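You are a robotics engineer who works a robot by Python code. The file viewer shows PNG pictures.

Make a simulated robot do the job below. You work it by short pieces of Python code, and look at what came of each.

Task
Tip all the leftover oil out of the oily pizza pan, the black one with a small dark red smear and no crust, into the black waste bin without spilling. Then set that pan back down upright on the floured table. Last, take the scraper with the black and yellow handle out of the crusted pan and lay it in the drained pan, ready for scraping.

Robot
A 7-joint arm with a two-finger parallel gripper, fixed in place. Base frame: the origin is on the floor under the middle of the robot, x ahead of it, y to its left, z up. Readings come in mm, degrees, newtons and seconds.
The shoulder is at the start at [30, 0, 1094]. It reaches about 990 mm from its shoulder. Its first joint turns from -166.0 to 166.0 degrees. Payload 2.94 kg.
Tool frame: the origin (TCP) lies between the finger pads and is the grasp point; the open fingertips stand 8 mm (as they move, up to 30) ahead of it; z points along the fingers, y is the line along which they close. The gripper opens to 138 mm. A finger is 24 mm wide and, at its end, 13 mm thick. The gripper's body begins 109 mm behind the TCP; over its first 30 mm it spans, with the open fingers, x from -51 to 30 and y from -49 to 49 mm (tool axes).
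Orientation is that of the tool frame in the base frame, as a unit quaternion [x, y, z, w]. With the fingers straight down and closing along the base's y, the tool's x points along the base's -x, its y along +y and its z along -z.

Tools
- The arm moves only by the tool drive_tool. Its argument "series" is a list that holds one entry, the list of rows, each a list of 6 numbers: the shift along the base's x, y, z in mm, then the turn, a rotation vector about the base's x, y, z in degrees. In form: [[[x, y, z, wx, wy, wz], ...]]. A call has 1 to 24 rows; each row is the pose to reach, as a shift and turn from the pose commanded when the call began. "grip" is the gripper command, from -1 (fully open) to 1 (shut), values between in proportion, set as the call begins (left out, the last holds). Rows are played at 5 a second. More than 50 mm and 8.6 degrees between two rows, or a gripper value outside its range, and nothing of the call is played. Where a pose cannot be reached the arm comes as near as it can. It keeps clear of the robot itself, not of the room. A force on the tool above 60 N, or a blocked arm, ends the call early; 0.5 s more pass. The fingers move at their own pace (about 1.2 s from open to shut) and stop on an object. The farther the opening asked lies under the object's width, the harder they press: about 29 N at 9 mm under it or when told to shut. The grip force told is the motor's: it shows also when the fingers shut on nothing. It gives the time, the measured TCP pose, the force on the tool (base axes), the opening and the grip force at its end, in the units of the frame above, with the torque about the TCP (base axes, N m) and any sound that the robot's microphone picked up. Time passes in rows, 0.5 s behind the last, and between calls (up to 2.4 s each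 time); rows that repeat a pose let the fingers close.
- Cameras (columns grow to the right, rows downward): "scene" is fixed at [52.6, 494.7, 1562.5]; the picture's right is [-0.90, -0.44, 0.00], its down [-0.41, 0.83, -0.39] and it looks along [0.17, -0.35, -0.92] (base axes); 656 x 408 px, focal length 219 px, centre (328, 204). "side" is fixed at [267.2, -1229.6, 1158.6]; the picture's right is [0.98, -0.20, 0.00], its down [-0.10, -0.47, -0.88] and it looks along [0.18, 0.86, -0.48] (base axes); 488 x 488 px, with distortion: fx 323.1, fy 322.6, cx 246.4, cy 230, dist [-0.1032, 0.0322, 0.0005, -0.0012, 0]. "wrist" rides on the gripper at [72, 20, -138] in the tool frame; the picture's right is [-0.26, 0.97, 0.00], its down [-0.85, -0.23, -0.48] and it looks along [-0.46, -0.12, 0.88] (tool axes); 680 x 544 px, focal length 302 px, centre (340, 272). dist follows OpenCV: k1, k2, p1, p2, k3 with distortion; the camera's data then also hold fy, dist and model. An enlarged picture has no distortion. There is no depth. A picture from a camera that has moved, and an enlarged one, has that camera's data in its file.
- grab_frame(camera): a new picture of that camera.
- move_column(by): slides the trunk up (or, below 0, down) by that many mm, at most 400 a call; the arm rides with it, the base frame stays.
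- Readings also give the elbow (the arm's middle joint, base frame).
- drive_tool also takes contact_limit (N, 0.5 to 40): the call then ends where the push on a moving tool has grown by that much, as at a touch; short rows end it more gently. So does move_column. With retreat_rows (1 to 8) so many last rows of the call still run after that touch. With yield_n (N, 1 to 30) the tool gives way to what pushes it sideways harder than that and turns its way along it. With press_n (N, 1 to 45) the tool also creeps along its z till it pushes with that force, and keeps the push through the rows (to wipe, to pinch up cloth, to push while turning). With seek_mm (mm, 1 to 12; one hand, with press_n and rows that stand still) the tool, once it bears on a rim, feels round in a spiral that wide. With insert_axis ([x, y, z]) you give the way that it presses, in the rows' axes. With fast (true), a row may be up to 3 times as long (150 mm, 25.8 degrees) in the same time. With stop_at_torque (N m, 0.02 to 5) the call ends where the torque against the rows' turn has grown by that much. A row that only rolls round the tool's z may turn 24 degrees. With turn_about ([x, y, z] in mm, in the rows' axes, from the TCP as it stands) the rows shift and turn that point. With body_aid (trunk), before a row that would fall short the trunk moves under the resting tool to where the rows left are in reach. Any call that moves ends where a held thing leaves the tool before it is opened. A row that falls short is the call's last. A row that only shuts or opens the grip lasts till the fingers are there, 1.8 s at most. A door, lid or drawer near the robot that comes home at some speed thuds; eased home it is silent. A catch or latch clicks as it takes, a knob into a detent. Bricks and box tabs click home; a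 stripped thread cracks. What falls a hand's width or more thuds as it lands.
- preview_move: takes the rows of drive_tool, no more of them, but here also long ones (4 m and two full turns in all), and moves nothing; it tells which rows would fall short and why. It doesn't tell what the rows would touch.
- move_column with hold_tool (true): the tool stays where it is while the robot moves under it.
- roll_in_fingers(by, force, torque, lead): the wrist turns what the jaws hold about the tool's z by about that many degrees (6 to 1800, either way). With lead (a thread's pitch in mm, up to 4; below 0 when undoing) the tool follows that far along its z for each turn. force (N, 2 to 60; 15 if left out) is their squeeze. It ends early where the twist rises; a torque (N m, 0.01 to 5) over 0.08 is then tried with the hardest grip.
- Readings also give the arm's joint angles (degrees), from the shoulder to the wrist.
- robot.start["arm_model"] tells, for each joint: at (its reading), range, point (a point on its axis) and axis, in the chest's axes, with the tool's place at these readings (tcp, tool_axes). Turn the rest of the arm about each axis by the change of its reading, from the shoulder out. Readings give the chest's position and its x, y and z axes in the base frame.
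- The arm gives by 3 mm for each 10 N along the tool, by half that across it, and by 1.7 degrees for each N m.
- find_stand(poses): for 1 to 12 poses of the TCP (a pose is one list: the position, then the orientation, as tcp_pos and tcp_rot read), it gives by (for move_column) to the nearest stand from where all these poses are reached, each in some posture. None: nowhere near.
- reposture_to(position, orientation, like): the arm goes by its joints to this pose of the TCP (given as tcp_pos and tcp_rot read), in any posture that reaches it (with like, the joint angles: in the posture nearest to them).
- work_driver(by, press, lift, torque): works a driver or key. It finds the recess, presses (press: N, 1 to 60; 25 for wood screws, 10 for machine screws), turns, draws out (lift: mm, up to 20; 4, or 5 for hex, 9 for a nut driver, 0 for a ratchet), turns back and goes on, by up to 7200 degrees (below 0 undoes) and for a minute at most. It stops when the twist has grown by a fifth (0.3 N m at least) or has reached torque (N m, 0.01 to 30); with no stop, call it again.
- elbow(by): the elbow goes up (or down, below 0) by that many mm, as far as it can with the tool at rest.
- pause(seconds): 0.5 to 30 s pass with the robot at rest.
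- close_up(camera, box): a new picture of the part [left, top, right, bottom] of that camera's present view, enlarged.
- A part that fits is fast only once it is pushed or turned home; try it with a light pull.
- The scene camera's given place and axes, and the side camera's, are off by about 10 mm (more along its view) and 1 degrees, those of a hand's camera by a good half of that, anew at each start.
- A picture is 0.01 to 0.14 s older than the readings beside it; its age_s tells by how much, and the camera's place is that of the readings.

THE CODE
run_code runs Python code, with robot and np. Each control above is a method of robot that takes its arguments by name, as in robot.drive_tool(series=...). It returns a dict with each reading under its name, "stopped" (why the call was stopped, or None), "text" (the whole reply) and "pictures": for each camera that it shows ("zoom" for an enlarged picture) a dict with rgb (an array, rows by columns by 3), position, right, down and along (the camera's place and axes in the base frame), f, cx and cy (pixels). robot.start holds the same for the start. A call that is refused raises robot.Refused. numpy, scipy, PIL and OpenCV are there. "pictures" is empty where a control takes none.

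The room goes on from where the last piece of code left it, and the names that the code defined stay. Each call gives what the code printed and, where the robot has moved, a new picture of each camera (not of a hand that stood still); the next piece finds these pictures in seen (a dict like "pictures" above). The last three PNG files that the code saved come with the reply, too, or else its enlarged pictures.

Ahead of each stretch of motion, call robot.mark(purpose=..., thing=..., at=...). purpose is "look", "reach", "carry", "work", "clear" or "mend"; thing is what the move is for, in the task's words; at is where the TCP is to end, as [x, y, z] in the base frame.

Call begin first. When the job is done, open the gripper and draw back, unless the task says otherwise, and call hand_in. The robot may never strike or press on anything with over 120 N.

Request:
begin()

```text
The code runs in /workdir/runs/start0.
t: 0.0
tcp_pos: [430.2, -328.5, 1146.7]
tcp_rot: [0.0, 1.0, 0.001, 0.0]
ft_force: [0.0, -0.2, -0.1]
wrist_torque: [0.01, -0.02, 0.01]
gripper_width: 137.7
grasp_force: 0.0
joint angles: [31.9, 22.0, -10.9, 73.5, 4.1, 84.9, -42.4]
elbow: [166.6, -93.1, 1415.2]
trunk travel left (down, up): [-314.0, 140.0]
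chest position: [-0.5, 0.4, 1093.2]
chest axes: [[1.0, 0.0, 0.0], [0.0, 1.0, 0.0], [0.0, 0.0, 1.0]]
at 0 s; pictures: scene, wrist, side
```

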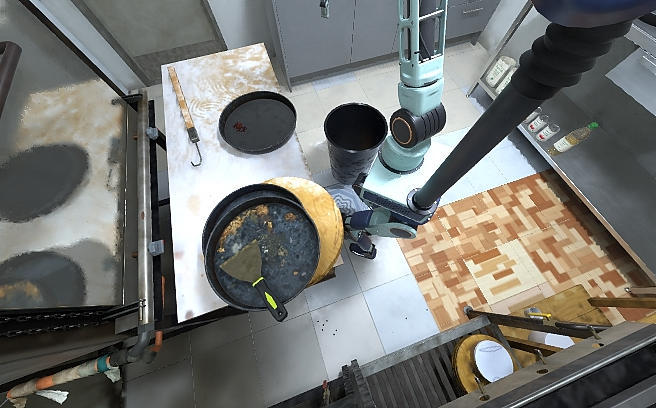

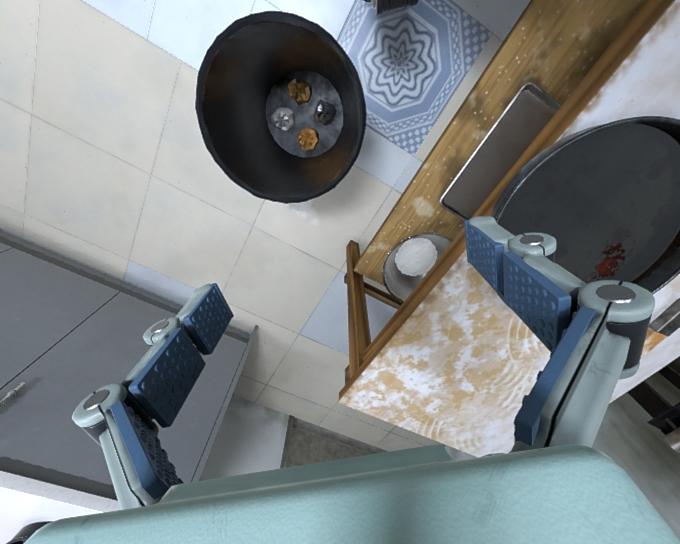

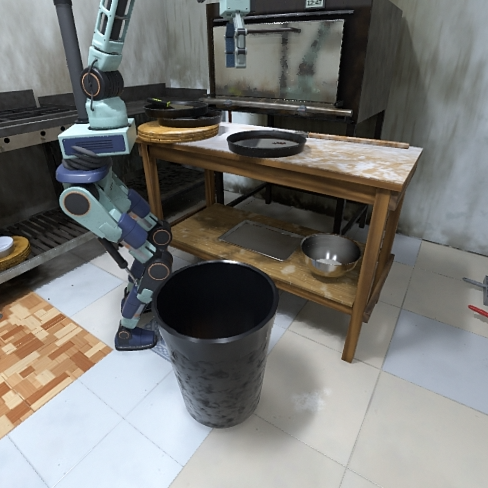

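```python
import numpy as np, cv2
from PIL import Image
print({k:v for k,v in robot.start.items() if k!='pictures'})
for k,p in robot.start['pictures'].items():
    print(k,{a:b for a,b in p.items() if a!='rgb'})
z1=robot.close_up(camera='scene',box=[200,70,320,170])
z2=robot.close_up(camera='scene',box=[190,165,360,335])
z3=robot.close_up(camera='side',box=[210,100,330,180])
for i,z in enumerate([z1,z2,z3]):
    p=z['pictures']['zoom']; print({a:b for a,b in p.items() if a!='rgb'},p['rgb'].shape)
    Image.fromarray(p['rgb']).save(f'z{i}.png')
```

```text
{'stopped': None, 'text': 't: 0.0\ntcp_pos: [430.2, -328.5, 1146.7]\ntcp_rot: [0.0, 1.0, 0.001, 0.0]\nft_force: [0.0, -0.2, -0.1]\nwrist_torque: [0.01, -0.02, 0.01]\ngripper_width: 137.7\ngrasp_force: 0.0\njoint angles: [31.9, 22.0, -10.9, 73.5, 4.1, 84.9, -42.4]\nelbow: [166.6, -93.1, 1415.2]\ntrunk travel left (down, up): [-314.0, 140.0]\nchest position: [-0.5, 0.4, 1093.2]\nchest axes: [[1.0, 0.0, 0.0], [0.0, 1.0, 0.0], [0.0, 0.0, 1.0]]', 't': 0.0, 'tcp_pos': [430.2, -328.5, 1146.7], 'tcp_rot': [0.0, 1.0, 0.001, 0.0], 'ft_force': [0.0, -0.2, -0.1], 'wrist_torque': [0.01, -0.02, 0.01], 'gripper_width': 137.7, 'grasp_force': 0.0, 'joint angles': [31.9, 22.0, -10.9, 73.5, 4.1, 84.9, -42.4], 'elbow': [166.6, -93.1, 1415.2], 'trunk travel left (down, up)': [-314.0, 140.0], 'chest position': [-0.5, 0.4, 1093.2], 'chest axes': [[1.0, 0.0, 0.0], [0.0, 1.0, 0.0], [0.0, 0.0, 1.0]], 'arm_model': {'at': [31.86, 21.99, -10.94, 73.51, 4.09, 84.88, -42.39], 'range': [[-164.0, 164.0], [-84.0, 118.0], [-147.0, 147.0], [2.0, 147.0], [-164.0, 164.0], [-115.0, 115.0], [-172.0, 172.0]], 'point': [[30.0, 0.0, -140.0], [30.0, 0.0, 0.0], [64.4, -21.4, 100.1], [167.5, -93.1, 321.2], [253.8, -168.6, 345.2], [428.9, -328.4, 324.0], [428.9, -328.4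, 254.0]], 'axis': [[0.0, 0.0, -1.0], [0.5279, 0.8493, 0.0], [0.318, -0.1977, 0.9273], [0.6677, 0.741, -0.071], [0.7357, -0.6715, -0.0892], [0.6741, 0.7386, 0.0], [0.0, 0.0, -1.0]], 'slides': [False, False, False, False, False, False, False], 'tcp': [428.9, -328.4, 52.0], 'tool_axes': [[-1.0, -0.0001, 0.0], [-0.0001, 1.0, 0.0], [0.0, 0.0, -1.0]]}}
scene {'position': array([  52.6,  494.7, 1562.5]), 'right': array([-0.8983, -0.4393,  0.    ]), 'down': array([-0.4053,  0.8287, -0.386 ]), 'along': array([ 0.1696, -0.3467, -0.9225]), 'f': 218.8, 'cx': 328.0, 'cy': 204.0, 'age_s': 0.026}
wrist {'position': array([ 357.4, -309.5, 1283.7]), 'right': array([0.2605, 0.9655, 0.0015]), 'down': array([ 0.8489, -0.2297,  0.476 ]), 'along': array([ 0.4599, -0.1227, -0.8794]), 'f': 301.9, 'cx': 340.0, 'cy': 272.0, 'age_s': 0.05}
side {'position': array([  267.2, -1229.6,  1158.6]), 'right': array([ 0.9797, -0.2003,  0.    ]), 'down': array([-0.0956, -0.4677, -0.8787]), 'along': array([ 0.176 ,  0.8609, -0.4774]), 'f': 323.1, 'cx': 246.4, 'cy': 230.0, 'fy': 322.6, 'dist': array([-0.1032,  0.0322,  0.0005, -0.0012,  0.    ]), 'model': 'radial', 'age_s': 0.04}
{'position': array([  52.6,  494.7, 1562.5]), 'right': array([-0.8983, -0.4393,  0.    ]), 'down': array([-0.4053,  0.8287, -0.386 ]), 'along': array([ 0.1696, -0.3467, -0.9225]), 'f': 892.6, 'cx': 605.4, 'cy': 546.7, 'age_s': 0.026} (408, 656, 3)
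{'position': array([  52.6,  494.7, 1562.5]), 'right': array([-0.8983, -0.4393,  0.    ]), 'down': array([-0.4053,  0.8287, -0.386 ]), 'along': array([ 0.1696, -0.3467, -0.9225]), 'f': 525.0, 'cx': 455.2, 'cy': 93.6, 'age_s': 0.026} (408, 656, 3)
{'position': array([  267.2, -1229.6,  1158.6]), 'right': array([ 0.9797, -0.2003,  0.    ]), 'down': array([-0.0956, -0.4677, -0.8787]), 'along': array([ 0.176 ,  0.8609, -0.4774]), 'f': 1284.9, 'cx': 146.9, 'cy': 609.1, 'age_s': 0.04} (488, 488, 3)
at 0 s; pictures: z0.png, z1.png, z2.png
```

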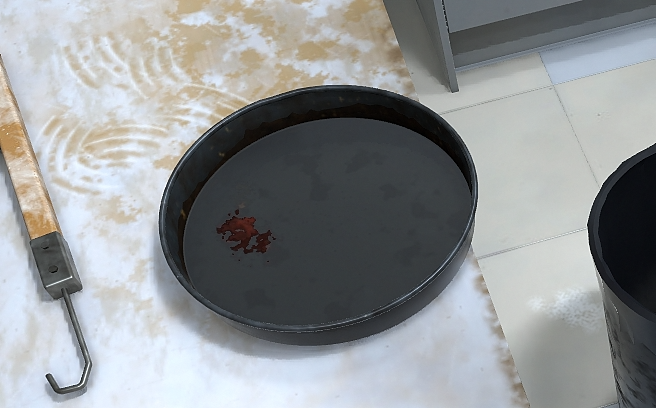

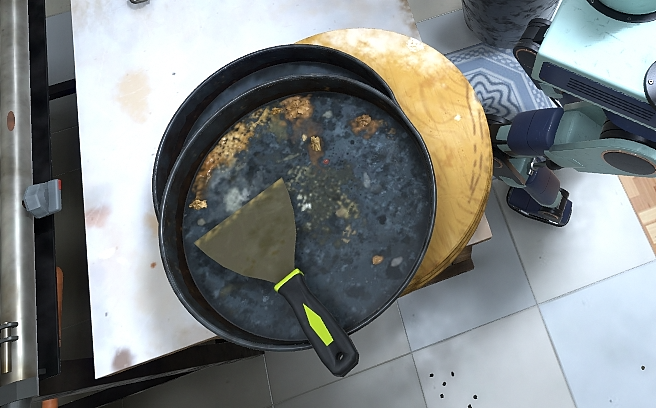

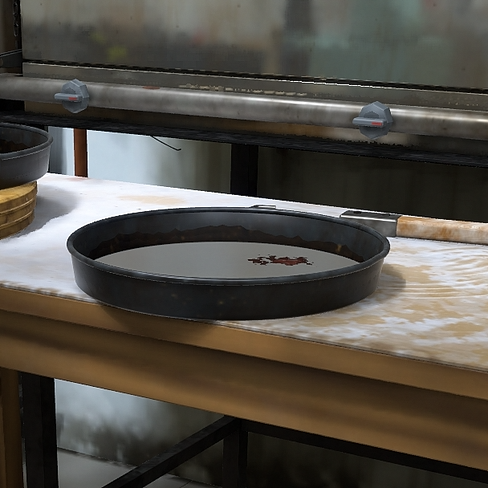

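```python
S=robot.start['pictures']
Z={}
def zoom(name,cam,box,save=True):
    p=robot.close_up(camera=cam,box=box)['pictures']['zoom']; Z[name]=p
    if save: Image.fromarray(p['rgb']).save(name+'.png')
    return p
Z['pan_scene']=z1['pictures']['zoom'];Z['stack_scene']=z2['pictures']['zoom'];Z['pan_side']=z3['pictures']['zoom']
zoom('stack_side','side',[130,70,230,170])
zoom('bin_side','side',[130,245,310,435])
zoom('pan_wrist','wrist',[460,100,680,300])
```

```text
at 0 s; pictures: stack_side.png, bin_side.png, pan_wrist.png
```

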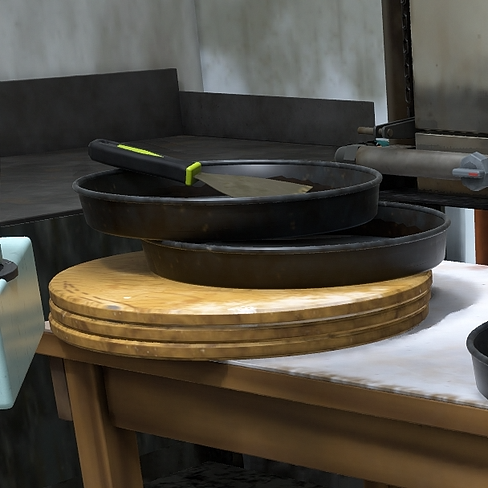

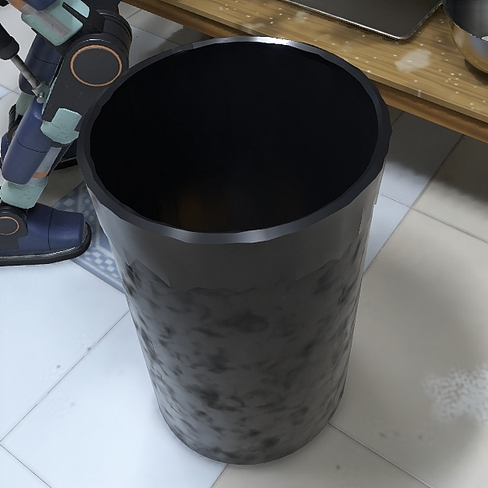

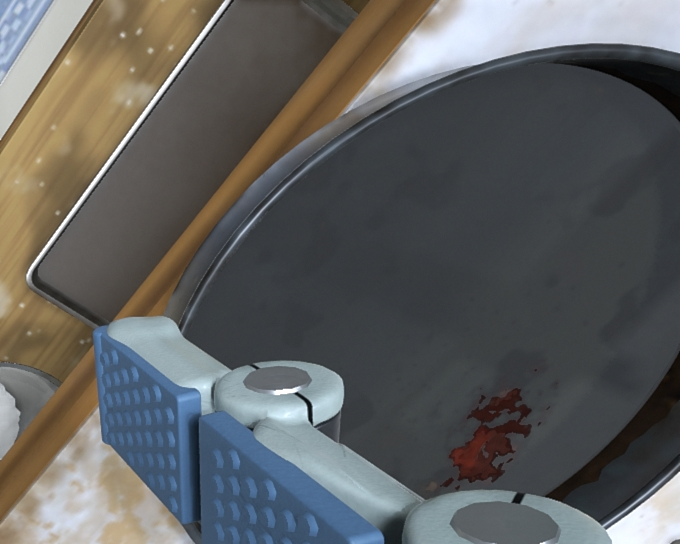

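```python
from scipy.optimize import least_squares
from scipy.spatial.transform import Rotation as R
def proj(p,X):
    X=np.atleast_2d(X)-p['position']
    x=X@p['right']/(X@p['along']); y=X@p['down']/(X@p['along'])
    if 'dist' in p:
        k1,k2,p1,p2,k3=p['dist']; r2=x*x+y*y; g=1+k1*r2+k2*r2**2+k3*r2**3
        x,y=x*g+2*p1*x*y+p2*(r2+2*x*x), y*g+p1*(r2+2*y*y)+2*p2*x*y
    return np.c_[p['cx']+p['f']*x,p['cy']+p.get('fy',p['f'])*y]
def ray(p,uv):
    u,v=uv
    x=(u-p['cx'])/p['f'];y=(v-p['cy'])/p.get('fy',p['f'])
    if 'dist' in p:
        K=np.array([[p['f'],0,p['cx']],[0,p['fy'],p['cy']],[0,0,1]])
        x,y=cv2.undistortPoints(np.array([[[u,v]]],float),K,np.array(p['dist'])).ravel()
    d=p['along']+x*p['right']+y*p['down']; return d/np.linalg.norm(d)
def onz(p,uv,z):
    d=ray(p,uv); return p['position']+d*(z-p['position'][2])/d[2]
def tri(obs):
    A=np.zeros((3,3));b=np.zeros(3)
    for p,uv in obs:
        d=ray(p,uv);M=np.eye(3)-np.outer(d,d);A+=M;b+=M@p['position']
    X=np.linalg.solve(A,b)
    return X,[np.linalg.norm(np.cross(X-p['position'],ray(p,uv))) for p,uv in obs]
def circfit(P):
    P=np.array(P);A=np.c_[2*P[:,0],2*P[:,1],np.ones(len(P))];b=(P[:,:2]**2).sum(1)
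    s=np.linalg.lstsq(A,b,rcond=None)[0];r=np.sqrt(s[2]+s[0]**2+s[1]**2)
    return s[:2],r,np.std(np.linalg.norm(P[:,:2]-s[:2],axis=1))
np.set_printoptions(precision=1,suppress=True)
ps=[(160,225),(171,175),(200,139),(250,104),(300,88),(340,85),(390,92),(440,114),(470,153),(478,195),(469,235),(440,273),(390,306),(340,324),(295,331),(250,325),(205,303),(172,266)]
pd=[(67,244),(80,230),(120,215),(170,208),(220,206),(280,210),(340,219),(375,231),(390,245),(378,260),(340,272),(290,280),(230,283),(170,279),(110,270),(78,257)]
pw=[(183,328),(205,275),(250,213),(320,155),(400,103),(480,67),(560,47),(620,44),(670,53)]
for z in range(700,900,15):
    print(z,[circfit([onz(Z[n],q,z) for q in pts]) for n,pts in [('pan_scene',ps),('pan_side',pd),('pan_wrist',pw+[(640,503),(675,468),(610,529)])]])
print('smear',tri([(Z['pan_scene'],(240,231)),(Z['pan_side'],(287,261)),(Z['pan_wrist'],(482,447))]))
bs=[(78,155),(90,112),(130,70),(185,45),(245,37),(300,42),(350,66),(382,100),(391,135),(380,175),(340,211),(290,233),(235,243),(180,238),(125,217),(92,188)]
bw=[(196,100),(204,58),(228,27),(270,11),(310,21),(345,49),(364,90),(365,130),(352,168),(325,193),(290,203),(255,196),(222,172),(203,138)]
for z in range(400,640,20):
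    print(z,circfit([onz(Z['bin_side'],q,z) for q in bs]),circfit([onz(S['wrist'],q,z) for q in bw]))
zoom('bin_scene','scene',[300,90,420,200])
zoom('tab_side','side',[300,100,440,240])
zoom('scr_scene','scene',[205,228,305,328])
```

```text
700 [(array([739.3, -97.1]), np.float64(197.3945216772939), np.float64(1.6618791257496481)), (array([805.2, 772.3]), np.float64(258.62779804906785), np.float64(5.4961179008395185)), (array([727.7, 147.1]), np.float64(226.37909158677328), np.float64(2.0993129951309752))]
715 [(array([727.3, -86.8]), np.float64(193.96157347421223), np.float64(1.6329768800841304)), (array([787.6, 706.8]), np.float64(250.16853731916072), np.float64(5.316349543856158)), (array([718.2, 135.4]), np.float64(220.5615716727706), np.float64(2.045364571408258))]
730 [(array([715.4, -76.5]), np.float64(190.5286252711317), np.float64(1.6040746344185182)), (array([770. , 641.3]), np.float64(241.7092765892518), np.float64(5.136581186872857)), (array([708.7, 123.7]), np.float64(214.74405175876996), np.float64(1.9914161476855687))]
745 [(array([703.5, -66.2]), np.float64(187.09567706805177), np.float64(1.575172388752757)), (array([752.4, 575.9]), np.float64(233.25001585934447), np.float64(4.956812829889573)), (array([699.1, 111.9]), np.float64(208.9265318447659), np.float64(1.9374677239628548))]
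760 [(array([691.5, -55.9]), np.float64(183.66272886497143), np.float64(1.5462701430868135)), (array([734.8, 510.4]), np.float64(224.790755129435), np.float64(4.777044472906332)), (array([689.6, 100.2]), np.float64(203.10901193076512), np.float64(1.8835193002401254))]
775 [(array([679.6, -45.6]), np.float64(180.22978066189737), np.float64(1.517367897420494)), (array([717.2, 444.9]), np.float64(216.33149439953132), np.float64(4.597276115923153)), (array([680.1,  88.5]), np.float64(197.2914920167621), np.float64(1.8295708765173988))]
790 [(array([667.6, -35.3]), np.float64(176.79683245882563), np.float64(1.488465651753429)), (array([699.6, 379.4]), np.float64(207.87223366961987), np.float64(4.417507758940067)), (array([670.6,  76.7]), np.float64(191.4739721027588), np.float64(1.7756224527946918))]
805 [(array([655.7, -25. ]), np.float64(173.3638842557684), np.float64(1.4595634060845597)), (array([682. , 313.9]), np.float64(199.4129729397141), np.float64(4.237739401957042)), (array([661.1,  65. ]), np.float64(185.6564521887511), np.float64(1.7216740290719663))]
820 [(array([643.7, -14.8]), np.float64(169.93093605261774), np.float64(1.430661160429326)), (array([664.4, 248.5]), np.float64(190.95371220981042), np.float64(4.057971044974231)), (array([651.6,  53.3]), np.float64(179.83893227474053), np.float64(1.6677256053492981))]
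835 [(array([631.8,  -4.5]), np.float64(166.4979878495347), np.float64(1.4017589147640441)), (array([646.8, 183. ]), np.float64(182.49445147990613), np.float64(3.878202687991742)), (array([642. ,  41.5]), np.float64(174.02141236072814), np.float64(1.6137771816266084))]
850 [(array([619.9,   5.8]), np.float64(163.0650396464526), np.float64(1.3728566690988568)), (array([629.2, 117.5]), np.float64(174.0351907500067), np.float64(3.6984343310102736)), (array([632.5,  29.8]), np.float64(168.20389244670116), np.float64(1.559828757903939))]
865 [(array([607.9,  16.1]), np.float64(159.63209144328204), np.float64(1.3439544234463763)), (array([611.6,  52. ]), np.float64(165.57593002013758), np.float64(3.518665974033975)), (array([623. ,  18.1]), np.float64(162.38637253296983), np.float64(1.5058803341813773))]
880 [(array([596. ,  26.4]), np.float64(156.1991432402258), np.float64(1.3150521777772628)), (array([594. , -13.5]), np.float64(157.1166692900233), np.float64(3.338897617014242)), (array([613.5,   6.3]), np.float64(156.56885261896429), np.float64(1.4519319104586168))]
895 [(array([584. ,  36.7]), np.float64(152.7661950371546), np.float64(1.28614993211013)), (array([576.4, -78.9]), np.float64(148.65740856022217), np.float64(3.159129260049928)), (array([604. ,  -5.4]), np.float64(150.75133270495581), np.float64(1.397983486735857))]
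smear (array([686.5,  65.1, 835.6]), [np.float64(4.264461453676327), np.float64(5.458498291840186), np.float64(8.065489274751883)])
400 (array([ 342.2, -320.5]), np.float64(225.18334410568252), np.float64(1.8146852439059253)) (array([ 343.6, -461.5]), np.float64(220.58032974157126), np.float64(1.3960141584062258))
420 (array([ 340.3, -344.5]), np.float64(219.2465303934322), np.float64(1.7668422372118717)) (array([ 343.9, -458. ]), np.float64(215.58813035848735), np.float64(1.3644194054718317))
440 (array([ 338.3, -368.5]), np.float64(213.3097166811816), np.float64(1.7189992305177997)) (array([ 344.2, -454.6]), np.float64(210.5959309754035), np.float64(1.3328246525374159))
460 (array([ 336.3, -392.4]), np.float64(207.37290296893173), np.float64(1.6711562238237656)) (array([ 344.5, -451.1]), np.float64(205.60373159231887), np.float64(1.3012298996030187))
480 (array([ 334.3, -416.4]), np.float64(201.43608925668144), np.float64(1.6233132171297096)) (array([ 344.8, -447.7]), np.float64(200.61153220923478), np.float64(1.2696351466686129))
500 (array([ 332.4, -440.4]), np.float64(195.49927554443119), np.float64(1.5754702104356622)) (array([ 345.1, -444.3]), np.float64(195.61933282615018), np.float64(1.238040393734219))
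520 (array([ 330.4, -464.3]), np.float64(189.5624618321812), np.float64(1.5276272037416228)) (array([ 345.4, -440.8]), np.float64(190.62713344306562), np.float64(1.2064456407998247))
540 (array([ 328.4, -488.3]), np.float64(183.62564811993064), np.float64(1.479784197047564)) (array([ 345.7, -437.4]), np.float64(185.63493405998247), np.float64(1.1748508878654258))
560 (array([ 326.4, -512.3]), np.float64(177.68883440768045), np.float64(1.431941190353495)) (array([ 346.1, -433.9]), np.float64(180.64273467689765), np.float64(1.143256134931041))
580 (array([ 324.4, -536.2]), np.float64(171.75202069542772), np.float64(1.3840981836594408)) (array([ 346.4, -430.5]), np.float64(175.65053529381314), np.float64(1.1116613819966206))
600 (array([ 322.5, -560.2]), np.float64(165.8152069831778), np.float64(1.336255176965369)) (array([ 346.7, -427.1]), np.float64(170.65833591072854), np.float64(1.0800666290622372))
620 (array([ 320.5, -584.2]), np.float64(159.87839327092618), np.float64(1.2884121702713298)) (array([ 347. , -423.6]), np.float64(165.66613652764477), np.float64(1.0484718761278224))
at 0 s; pictures: bin_scene.png, tab_side.png, scr_scene.png
```

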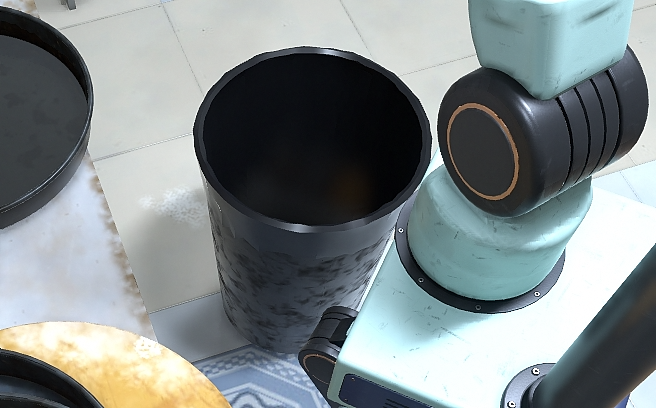

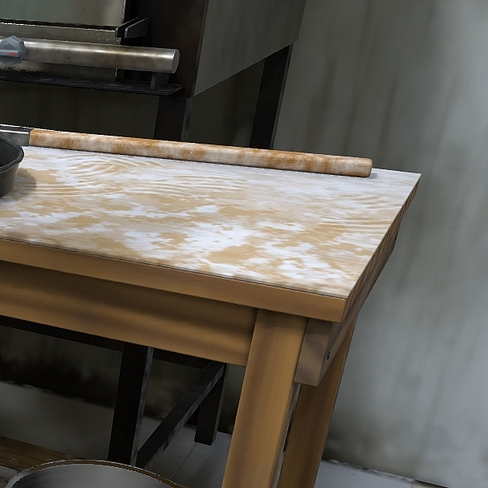

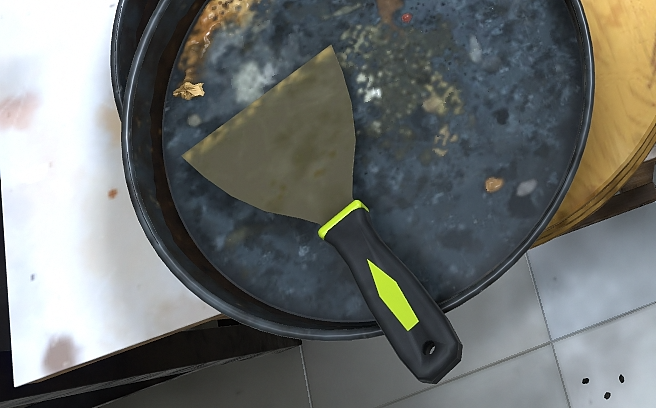

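```python
zoom('grip_side','side',[195,0,277,82])
zoom('tab_scene','scene',[150,30,290,180])
zoom('scr_side','side',[135,70,217,140])
```

```text
at 0 s; pictures: grip_side.png, tab_scene.png, scr_side.png
```

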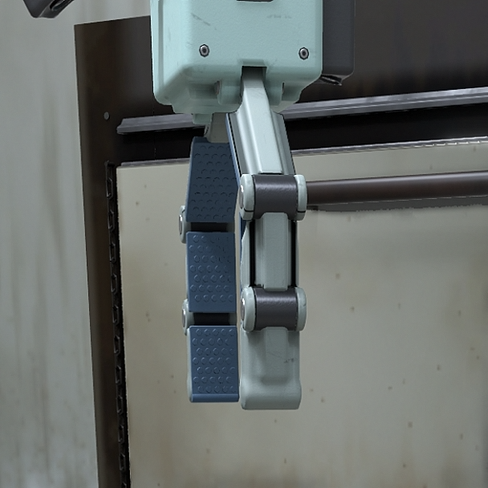

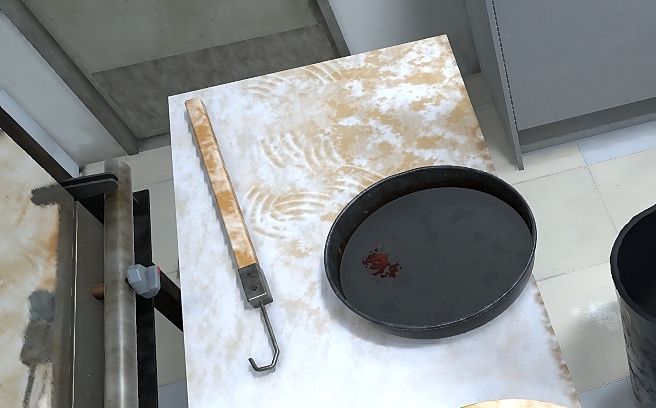

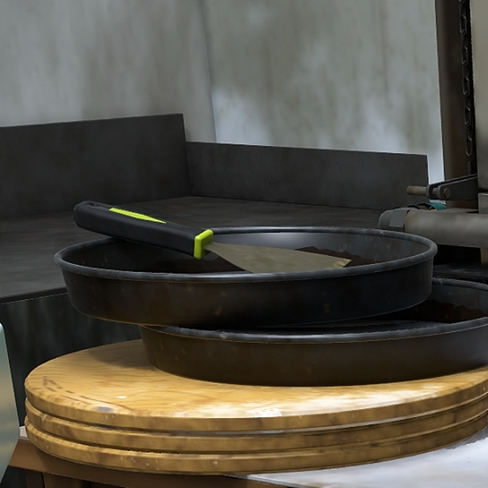

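```python
def tag(p,cam): p['cam']=cam; return p
for k in S: tag(S[k],k)
for k in Z: tag(Z[k],k.split('_')[-1])
def corr(p,C):
    c=C[p['cam']]; M=np.c_[p['right'],p['down'],p['along']]
    M2=M@R.from_rotvec(np.radians(c[3:])).as_matrix()
    q=dict(p); q['position']=p['position']+M@c[:3]; q['right'],q['down'],q['along']=M2.T; return q
bsc=[(193,135),(200,107),(222,77),(258,54),(305,46),(352,52),(395,76),(422,106),(431,140),(425,172),(403,205),(367,226),(325,233),(280,229),(238,208),(207,175)]
circles={'pan':([610,15,872,160],[(Z['pan_scene'],ps),(Z['pan_side'],pd),(Z['pan_wrist'],pw+[(640,503),(675,468),(610,529)])]),
 'bin':([340,-445,505,195],[(Z['bin_side'],bs),(S['wrist'],bw),(Z['bin_scene'],bsc)])}
points={'smear':[(Z['pan_scene'],(240,231)),(Z['pan_side'],(287,261)),(Z['pan_wrist'],(482,447))],
 'cornerF':[(Z['tab_scene'],(446,34)),(Z['tab_side'],(347,298)),(S['wrist'],(339,401))],
 'cornerB':[(Z['tab_scene'],(168,96)),(Z['tab_side'],(421,174))],
 'hookend':[(Z['tab_scene'],(192,99)),(Z['tab_side'],(372,160))],
 'hookjoin':[(Z['tab_scene'],(247,265)),(Z['tab_side'],(32,130))],
 'blade1':[(Z['scr_scene'],(331,44)),(Z['scr_side'],(330,273))],
 'blade2':[(Z['scr_scene'],(182,156)),(Z['scr_side'],(352,260))],
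 'ytip':[(Z['scr_scene'],(367,259)),(Z['scr_side'],(167,222))],
 'yend':[(Z['scr_scene'],(413,326)),(Z['scr_side'],(111,208))],
}
del points['blade1']
known=[(Z['grip_side'],(214,402),[430.2,-328.5+69,1138.7]),(Z['grip_side'],(271,409),[430.2,-328.5-82,1138.7])]
def bundle(circles,points,known,extra=None):
    cams=['scene','side','wrist']
    x0=[0]*18
    for k in circles: x0+=list(circles[k][0])
    for k in points: x0+=list(tri(points[k])[0])
    def unpack(x):
        C={c:x[6*i:6*i+6] for i,c in enumerate(cams)};i=18;O={}
        for k in circles: O[k]=x[i:i+4];i+=4
        for k in points: O[k]=x[i:i+3];i+=3
        return C,O
    th=np.linspace(0,2*np.pi,721)
    def res(x):
        C,O=unpack(x);r=[]
        for c in cams:
            s=0.55 if c=='wrist' else 1
            r+=list(C[c]/(np.array([6,6,10,.6,.6,.6])*s))
        for k in circles:
            cx,cy,cz,rr=O[k];X=np.c_[cx+rr*np.cos(th),cy+rr*np.sin(th),cz+0*th]
            for p,pts in circles[k][1]:
                U=proj(corr(p,C),X);A=U[:-1];D=U[1:]-A
                for q in pts:
                    t=np.clip(((q-A)*D).sum(1)/(D*D).sum(1),0,1);E=A+t[:,None]*D-q
                    j=np.argmin((E*E).sum(1));r.append((D[j,0]*E[j,1]-D[j,1]*E[j,0])/np.linalg.norm(D[j])/1.5)
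        for k in points:
            for p,uv in points[k]: r+=list((proj(corr(p,C),O[k])[0]-uv)/1.5)
        for p,uv,X in known: r+=list((proj(corr(p,C),X)[0]-uv)/3)
        if 'cornerF' in O: r.append((O['cornerF'][2]-O['cornerB'][2])/0.5)
        if extra: r+=extra(C,O)
        return np.array(r)
    s=least_squares(res,np.array(x0,float),loss='soft_l1')
    C,O=unpack(s.x); sd=np.sqrt(np.diag(np.linalg.inv(s.jac.T@s.jac)))
    print('rms',np.sqrt(np.mean(s.fun**2)))
    Cs,Os=unpack(sd)
    for k in C: print(k,np.round(C[k],2).tolist())
    for k in O: print(k,O[k],Os[k])
    return C,O
C,O=bundle(circles,points,known)
zt=O['cornerF'][2]
print('table near corner',onz(corr(Z['stack_scene'],C),(96,378),zt),onz(corr(Z['stack_scene'],C),(492,237),zt))
print('edge',onz(corr(Z['pan_scene'],C),(500,325),zt))
```

```text
rms 0.735680695485331
scene [1.61, -1.22, 6.0, 0.05, -0.71, 0.13]
side [2.46, -0.01, -7.02, -0.28, 0.28, 0.4]
wrist [1.21, -1.36, -2.94, 0.3, -0.2, -0.03]
pan [615.8  18.5 866.6 159.8] [2.5 4.3 2.4 1.2]
bin [ 337.1 -444.8  495.7  196.8] [2.5 4.2 5.  1.4]
smear [694.5  66.7 830. ] [3.2 4.7 3. ]
cornerF [ 911.  -461.2  825.9] [4.3 4.8 3.3]
cornerB [1280.9  -90.9  826. ] [6.9 5.9 3.3]
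hookend [1205.3  -89.5  846.2] [6.5 5.9 3.9]
hookjoin [860.5 168.5 847.7] [4.5 5.7 3.4]
blade2 [366.8 560.5 927.9] [3.7 6.9 3.3]
ytip [207.4 555.9 964.7] [3.8 6.8 3.3]
yend [160.2 573.8 975.5] [3.9 6.9 3.4]
table near corner [428.1 757.6 825.9] [ 58.5 386.8 825.9]
edge [396.2  51.  825.9]
at 0 s; pictures: none, as the robot has not moved
```

```python
def circ(c,r,z,n=360):
    t=np.linspace(0,2*np.pi,n);return np.c_[c[0]+r*np.cos(t),c[1]+r*np.sin(t),z+0*t]
def overlay(p,curves,name,s=2,gamma=1.0,Cc=None):
    q=corr(p,Cc or C) if 'cam' in p else p
    im=(255*(p['rgb']/255.)**gamma).astype(np.uint8)
    im=cv2.resize(im,None,fx=s,fy=s,interpolation=cv2.INTER_CUBIC)
    cols=[(255,0,0),(0,255,0),(0,160,255),(255,255,0),(255,0,255)]
    for i,X in enumerate(curves):
        for u in proj(q,X)*s:
            if np.all(np.abs(u)<1e4): cv2.circle(im,(int(u[0]),int(u[1])),1,cols[i%5],-1)
    Image.fromarray(im).save(name)
pc=O['pan'][:2]
cur=[circ(pc,160,866,90),circ(pc,151,826,90),circ(pc,149,830,90)]
tag(zoom('pan2_scene','scene',[210,85,305,160],False),'scene');tag(zoom('pan2_side','side',[222,100,312,190],False),'side')
overlay(Z['pan2_scene'],cur,'a.png',gamma=0.6);overlay(Z['pan2_side'],cur,'b.png',gamma=0.6);overlay(Z['pan_wrist'],cur,'c.png',gamma=0.6)
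AM=robot.start['arm_model']
def fk(q,chest=np.array([-0.5,0.4,1093.2])):
    Rm=np.eye(3);t=np.zeros(3);pts=[]
    for a,p,ax,qq in zip(AM['at'],AM['point'],AM['axis'],q):
        p=np.array(p);ax=np.array(ax);ax=ax/np.linalg.norm(ax)
        pts.append(Rm@p+t+chest)
        Ri=R.from_rotvec(ax*np.radians(qq-a)).as_matrix()
        t=Rm@(p-Ri@p)+t;Rm=Rm@Ri
    return Rm@np.array(AM['tcp'])+t+chest,Rm@np.array(AM['tool_axes']).T,np.array(pts)
rg=np.array(AM['range'])
def ik(P,Rt,q0,chest=np.array([-0.5,0.4,1093.2])):
    q0=np.array(q0,float)
    def r(q):
        p,Rm,_=fk(q,chest);return np.r_[p-P,5*np.degrees(R.from_matrix(Rm@Rt.as_matrix().T).as_rotvec()),0.05*(q-q0)]
    s=least_squares(r,np.clip(q0,rg[:,0]+.01,rg[:,1]-.01),bounds=(rg[:,0],rg[:,1]));return s.x,np.linalg.norm(s.fun[:6])
R0=R.from_quat([0,1,0,0])
def Rx(a): return R.from_euler('x',a,degrees=True)
def Rz(a): return R.from_euler('z',a,degrees=True)
for yaw in [0,-20,-35,-50]:
    q,e=ik([616,174,865],Rx(-7)*R0,AM['at']);print('yaw',yaw,q,e)
    for tilt,lz in [(0,900),(10,600),(30,540),(60,530),(80,530),(100,530),(110,530)]:
        Rp=Rz(yaw)*Rx(tilt);P=np.array([337,-445,lz])+Rp.apply([0,316,0])
        q,e=ik(P,Rp*Rx(-7)*R0,q);print('  ',tilt,P,q,round(e,1),fk(q)[2][3],fk(q)[2][5])
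```

```text
yaw 0 [-25.3  52.5 -10.6  69.2   2.   61.   17.7] 0.06129713925915383
   0 [ 337. -129.  900.] [ -4.3  11.2 -23.1 135.7  -4.3  31.9 -14.7] 0.1 [ 130.9   -5.4 1440.2] [ 337.1  -95.8 1170. ]
   10 [ 337.  -133.8  654.9] [ 29.1  54.1   3.4 126.7  -7.9   0.7 -19.1] 0.1 [ 302.8 -149.3 1276.6] [ 337.  -148.   926.5]
   30 [ 337.  -171.3  698. ] [ 60.8  55.7  21.3 115.   -3.6  28.2 -42.4] 0.1 [ 194.1 -268.9 1269.6] [ 337.  -277.6  948.4]
   60 [ 337.  -287.   803.7] [ 74.6  68.4  26.5  75.3   3.8  84.7 -55.5] 0.1 [ 136.  -329.2 1197. ] [ 337.  -504.1  967.4]
   80 [ 337.  -390.1  841.2] [ 78.   87.2  38.6  40.1   0.1 115.  -49.2] 44.1 [ 125.4 -348.1 1084.3] [ 309.  -612.9  943.1]
   100 [ 337.  -499.9  841.2] [ 87.8  94.6  53.8  37.8   0.1 115.  -36.3] 168.1 [  70.7 -355.5 1044.4] [ 232.9 -637.3  910.4]
   110 [ 337.  -553.1  826.9] [ 91.9 102.1  65.8  34.6   0.1 115.  -23.7] 224.1 [  49.  -349.4 1003.8] [ 195.2 -640.3  870.7]
yaw -20 [-25.3  52.5 -10.6  69.2   2.   61.   17.7] 0.06129713925915383
   0 [ 445.1 -148.1  900. ] [ -2.8  26.3 -21.9 112.9   3.7  42.9   0.3] 0.1 [ 217.7   -3.2 1401.9] [ 456.5 -116.9 1170. ]
   10 [ 443.4 -152.6  654.9] [ 23.   57.6   1.  108.2   8.6  14.5 -10.7] 0.1 [ 326.4 -124.8 1257.3] [ 438.6 -165.9  926.5]
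   30 [ 430.6 -187.8  698. ] [ 53.5  57.9  18.6 104.9  11.8  28.  -33. ] 0.0 [ 229.9 -252.  1257.3] [ 394.3 -287.7  948.4]
   60 [ 391.  -296.5  803.7] [ 76.1  66.6  25.3  79.1  16.9  73.5 -48. ] 0.1 [ 126.  -328.7 1207.7] [ 316.7 -500.6  967.4]
   80 [ 355.8 -393.4  841.2] [ 77.   90.6  27.8  31.3  20.7 114.7 -42.8] 0.2 [ 126.2 -346.4 1059.1] [ 266.7 -637.6  920.9]
   100 [ 318.2 -496.6  841.2] [ 92.5 101.7  64.2  30.8   0.3 115.  -27.9] 103.3 [  45.1 -350.1 1005.6] [ 167.1 -654.   877.3]
   110 [ 300.  -546.6  826.9] [ 96.4 107.4  73.   29.2   0.1 115.  -20.5] 154.3 [  24.2 -341.5  975.8] [ 125.4 -649.8  840.1]
yaw -35 [-25.3  52.5 -10.6  69.2   2.   61.   17.7] 0.06129713925915383
   0 [ 518.3 -186.1  900. ] [  1.3  37.9 -22.6  93.2   8.6  53.3  10.1] 0.0 [ 275.3  -18.2 1357.7] [ 537.3 -159.  1170. ]
   10 [ 515.5 -190.1  654.9] [19.2 63.  -5.1 91.4 17.2 26.  -1.9] 0.0 [ 346.1 -112.8 1226.2] [ 507.4 -201.7  926.5]
   30 [ 494.  -220.8  698. ] [ 48.   60.1  14.1  95.5  22.3  29.4 -25.5] 0.0 [ 255.4 -238.3 1243.9] [ 433.1 -307.9  948.4]
   60 [ 427.6 -315.6  803.7] [ 76.4  64.7  23.4  82.7  28.   64.4 -44.9] 0.0 [ 122.5 -325.8 1218.4] [ 303.  -493.5  967.4]
   80 [ 368.5 -400.1  841.2] [ 84.1  81.2  25.2  53.5  29.6  96.2 -43.8] 0.1 [  81.  -356.7 1117.9] [ 219.2 -613.   920.8]
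   100 [ 305.5 -489.9  841.2] [ 93.8 105.8  69.   24.6   1.  115.  -25.5] 51.1 [  38.3 -343.9  983.1] [ 124.6 -658.9  852.7]
   110 [ 275.  -533.5  826.9] [ 98.8 110.7  76.8  25.1   0.1 115.  -20.8] 98.0 [  11.4 -334.6  958.4] [  78.6 -649.1  816. ]
yaw -50 [-25.3  52.5 -10.6  69.2   2.   61.   17.7] 0.06129713925915383
   0 [ 579.1 -241.9  900. ] [  8.5  50.3 -22.3  70.1  11.7  65.5  21.1] 0.0 [ 321.3  -56.5 1299. ] [ 604.5 -220.6 1170. ]
   10 [ 575.4 -245.   654.9] [ 19.3  70.9 -10.3  71.8  20.4  38.   11.3] 0.0 [ 359.  -121.2 1179.1] [ 564.5 -254.1  926.5]
   30 [ 546.6 -269.1  698. ] [ 44.7  63.5  10.   84.9  27.4  30.9 -13.9] 0.1 [ 273.4 -232.4 1223.8] [ 465.3 -337.4  948.4]
   60 [ 458.  -343.4  803.7] [ 78.6  63.7  25.   86.5  36.5  53.6 -41.5] 0.0 [ 110.2 -326.6 1224.8] [ 291.7 -483.1  967.4]
   80 [ 379.  -409.7  841.2] [ 90.9  75.2  26.9  70.   36.8  79.7 -45.5] 0.0 [  39.5 -355.6 1155.4] [ 179.8 -576.9  920.7]
   100 [ 295.  -480.3  841.2] [ 91.4 102.2  31.   23.4  41.1 114.7 -33.9] 0.4 [  38.8 -345.5  988.3] [  86.7 -654.5  827.2]
   110 [ 254.2 -514.5  826.9] [100.3 113.7  78.1  20.6   2.4 115.  -23.1] 39.5 [   3.8 -326.9  941.8] [  37.3 -641.4  787.8]
at 0 s; pictures: a.png, b.png, c.png
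```

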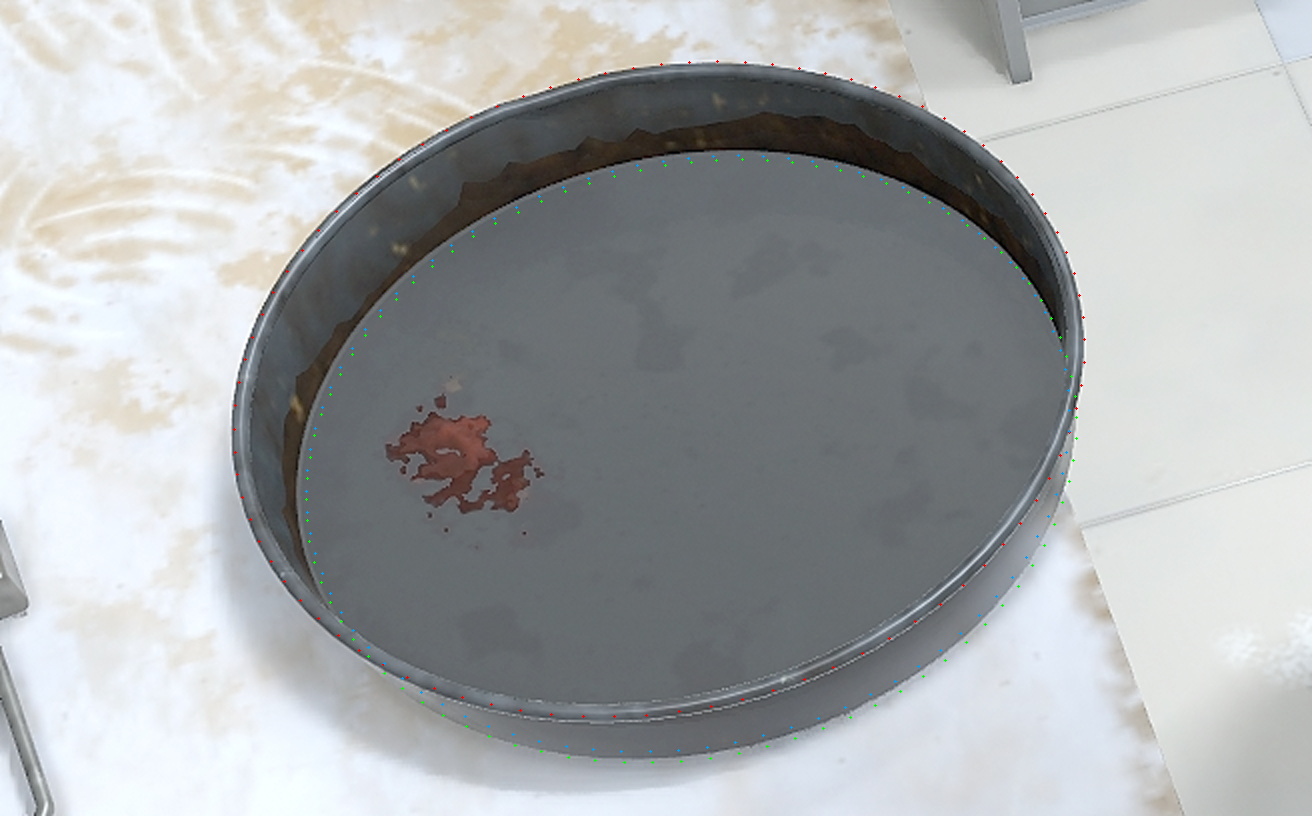

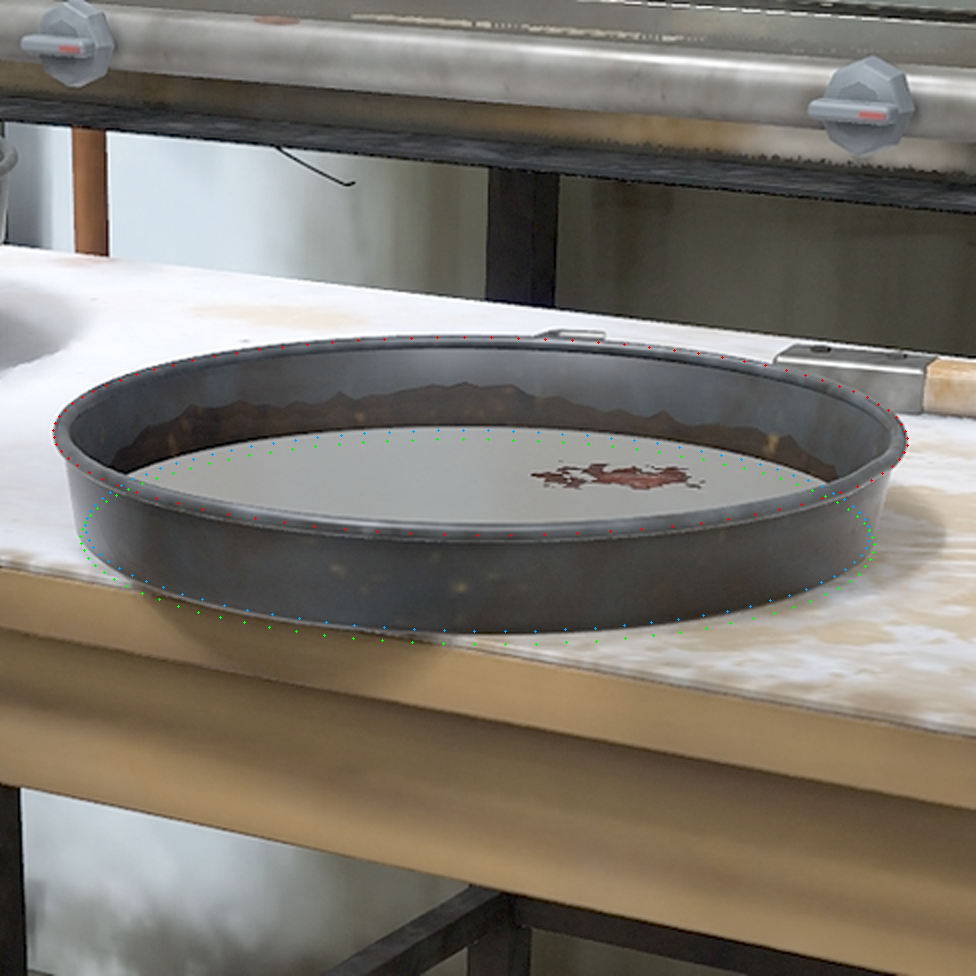

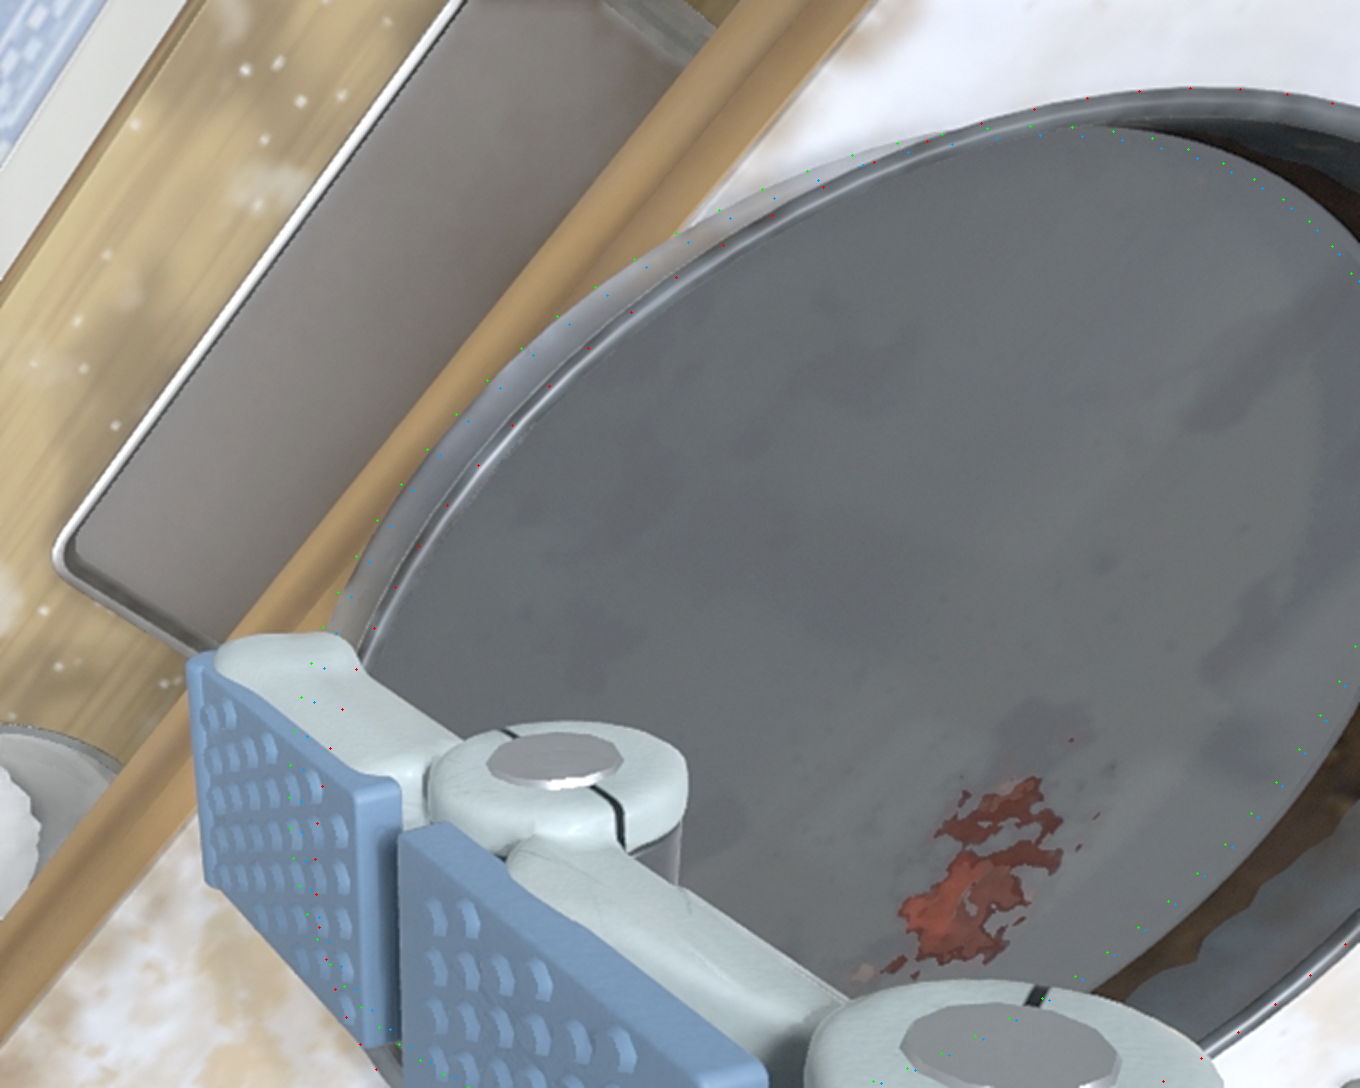

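```python
for g,yaw in [(-20,-70),(-30,-80),(-40,-90),(-45,-105)]:
    P=np.r_[pc,865]+Rz(g).apply([0,156,0])
    q,e=ik(P,Rz(g)*Rx(-6)*R0,AM['at']);print('grasp',g,'yaw',yaw,P,q,e)
    for tilt,lz in [(0,900),(10,600),(30,550),(60,540),(80,540),(100,540),(110,540),(120,540)]:
        Rp=Rz(yaw)*Rx(tilt);P=np.array([337,-445,lz])+Rp.apply([0,316,0])
        q,e=ik(P,Rp*Rx(-6)*R0,q);print('  ',tilt,P,q,round(e,1),fk(q)[2][3],fk(q)[2][5])
tag(zoom('robot_side','side',[30,90,290,380]),'side');
```

```text
grasp -20 yaw -70 [669.1 165.1 865. ] [-21.6  63.7 -13.1  47.1   7.2  73.4  33. ] 0.08931306787767881
   0 [ 633.9 -336.9  900. ] [ 25.7  77.4 -15.3  13.3  10.4  93.4  40.7] 1.6 [ 348.7 -163.1 1139.3] [ 658.8 -326.2 1170.5]
   10 [ 629.4 -338.6  654.9] [27.6 86.7 -9.9 35.3 15.5 56.3 33.6] 0.1 [ 346.8 -172.5 1080.2] [ 611.7 -345.1  926.2]
   30 [ 594.2 -351.4  708. ] [46.4 68.5 10.7 70.7 21.9 32.   8.8] 0.1 [ 273.4 -246.9 1193.9] [ 490.3 -389.3  956.5]
   60 [ 485.5 -391.   813.7] [ 91.6  68.1  42.9  92.   28.7  32.1 -26.9] 0.1 [  43.1 -343.5 1204. ] [ 278.8 -466.3  973.6]
   80 [ 388.6 -426.2  851.2] [110.3  77.9  48.   89.1  29.8  51.1 -39.6] 0.0 [ -70.4 -343.  1146.3] [ 142.9 -515.7  926.2]
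   100 [ 285.4 -463.8  851.2] [118.1  92.5  47.7  71.9  29.2  77.7 -43.2] 0.0 [-117.4 -327.8 1054.8] [  30.5 -556.5  832.3]
   110 [ 235.4 -482.   836.9] [117.7 102.2  48.3  56.3  29.9  93.3 -41.6] 0.0 [-109.2 -318.8  995.1] [ -12.6 -572.2  771.2]
   120 [ 188.5 -499.   813.7] [109.9 116.   52.4  27.   34.2 114.  -34.6] 0.2 [ -52.  -304.5  916.8] [ -45.  -583.8  703.2]
grasp -30 yaw -80 [693.8 153.6 865. ] [-18.1  71.6 -13.2  31.1   8.2  82.   42. ] 0.214213505932301
   0 [ 648.2 -390.1  900. ] [ 29.3  78.6 -15.3  11.1  11.1  90.7  47.6] 31.8 [ 338.4 -183.6 1131.8] [ 638.8 -362.6 1168.9]
   10 [ 643.5 -391.   654.9] [ 32.4  98.1 -11.3  11.   14.9  66.3  44.2] 15.0 [ 322.7 -193.9 1009.5] [ 608.  -382.9  928.2]
   30 [ 606.5 -397.5  708. ] [46.2 71.7  8.5 62.8 20.8 33.2 19.3] 0.1 [ 277.2 -250.3 1174.1] [ 497.7 -416.8  956.5]
   60 [ 492.6 -417.6  813.7] [ 96.8  72.1  50.8  94.5  18.5  20.4 -14.8] 0.1 [  14.1 -349.5 1183. ] [ 276.  -455.9  973.6]
   80 [ 391.  -435.5  851.2] [120.3  85.5  59.6  97.4  18.1  34.6 -31.3] 0.0 [-126.8 -325.4 1104.4] [ 133.6 -480.9  926.2]
   100 [ 283.  -454.5  851.2] [132.1  99.2  59.   86.   17.9  60.1 -39.8] 0.0 [-185.2 -280.7 1018. ] [  15.7 -501.6  832.3]
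   110 [ 230.6 -463.8  836.9] [133.7 106.9  58.6  74.7  18.3  75.2 -41.3] 0.0 [-183.7 -265.1  971.4] [ -29.3 -509.6  771.2]
   120 [ 181.4 -472.4  813.7] [131.4 115.6  59.8  58.3  19.7  92.1 -40.9] 0.0 [-158.  -257.1  922.1] [ -63.3 -515.5  703.1]
grasp -40 yaw -90 [716.1 138.  865. ] [-13.9  80.9 -11.4  11.8   7.5  91.2  51.6] 7.704152095039879
   0 [ 653. -445.  900.] [ 33.   78.8 -14.1  11.   10.4  87.3  54.2] 58.2 [ 326.6 -202.4 1130.5] [ 615.5 -399.6 1166.8]
   10 [ 648.2 -445.   654.9] [ 35.6  97.9 -10.3  11.   13.6  63.   51.4] 38.8 [ 312.2 -209.4 1010.7] [ 587.2 -413.4  930.4]
   30 [ 610.7 -445.   708. ] [46.3 75.2  6.3 54.6 19.2 34.7 30. ] 0.1 [ 278.5 -255.  1152.5] [ 500.2 -445.1  956.5]
   60 [ 495.  -445.   813.7] [99.7 74.7 55.2 96.8  6.1  9.9  0.7] 0.1 [  -2.1 -351.7 1169.1] [ 275.  -445.1  973.6]
   80 [ 391.9 -445.   851.2] [127.5  93.8  67.2 105.1   1.   19.4 -17.4] 0.0 [-163.8 -302.9 1056.4] [ 130.4 -445.   926.2]
   100 [ 282.1 -445.   851.2] [145.2 110.4  67.   98.2   1.6  44.1 -31.4] 0.0 [-225.6 -215.5  955.2] [  10.8 -445.   832.3]
   110 [ 228.9 -445.   836.9] [149.5 117.5  66.1  89.3   2.8  59.4 -35.7] 0.0 [-224.1 -185.3  914.5] [ -35.  -445.   771.2]
   120 [ 179.  -445.   813.7] [146.  118.   59.   76.4  15.9  77.2 -46.2] 0.0 [-210.7 -197.   908.6] [ -69.5 -445.   703.1]
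grasp -45 yaw -105 [726.1 128.8 865. ] [-12.8  81.1 -11.4  11.4   7.9  90.7  55.6] 14.447306533854002
   0 [ 642.2 -526.8  900. ] [ 38.4  79.1 -14.8  11.   12.1  83.2  63.6] 90.4 [ 305.8 -230.1 1128.7] [ 574.5 -454.4 1163.3]
   10 [ 637.6 -525.5  654.9] [ 40.3  97.7 -11.4  11.   14.1  59.1  61.6] 68.2 [ 293.6 -232.6 1011.5] [ 550.5 -459.3  932.1]
   30 [ 601.3 -515.8  708. ] [46.5 80.8  0.4 41.9 19.5 38.2 45.2] 0.1 [ 278.1 -261.2 1116.7] [ 494.6 -487.3  956.5]
   60 [ 489.6 -485.9  813.7] [ 48.2  55.9 -15.3  99.7 117.9  48.  -54.2] 0.3 [ 233.7 -241.5 1267.9] [ 277.1 -429.2  973.7]
   80 [ 390.  -459.2  851.2] [ 61.9  57.3 -14.1 115.  122.9  79.  -75.9] 0.0 [ 173.2 -286.5 1259.9] [ 137.5 -391.6  926.2]
   100 [ 284.  -430.8  851.2] [ 77.6  71.6 -13.4 113.7 112.7 107.5 -89.5] 0.0 [  97.7 -345.1 1175.4] [  21.9 -360.6  832.3]
   110 [ 232.6 -417.   836.9] [ 88.1  80.7  -9.6 106.9 102.9 115.  -95.3] 0.0 [  35.6 -360.3 1117.9] [ -22.3 -348.7  771.2]
   120 [ 184.4 -404.1  813.7] [103.   90.7  -1.   96.3  88.8 115.  -97.7] 0.0 [ -51.8 -349.8 1054.6] [ -55.6 -339.8  703.1]
at 0 s; pictures: robot_side.png
```

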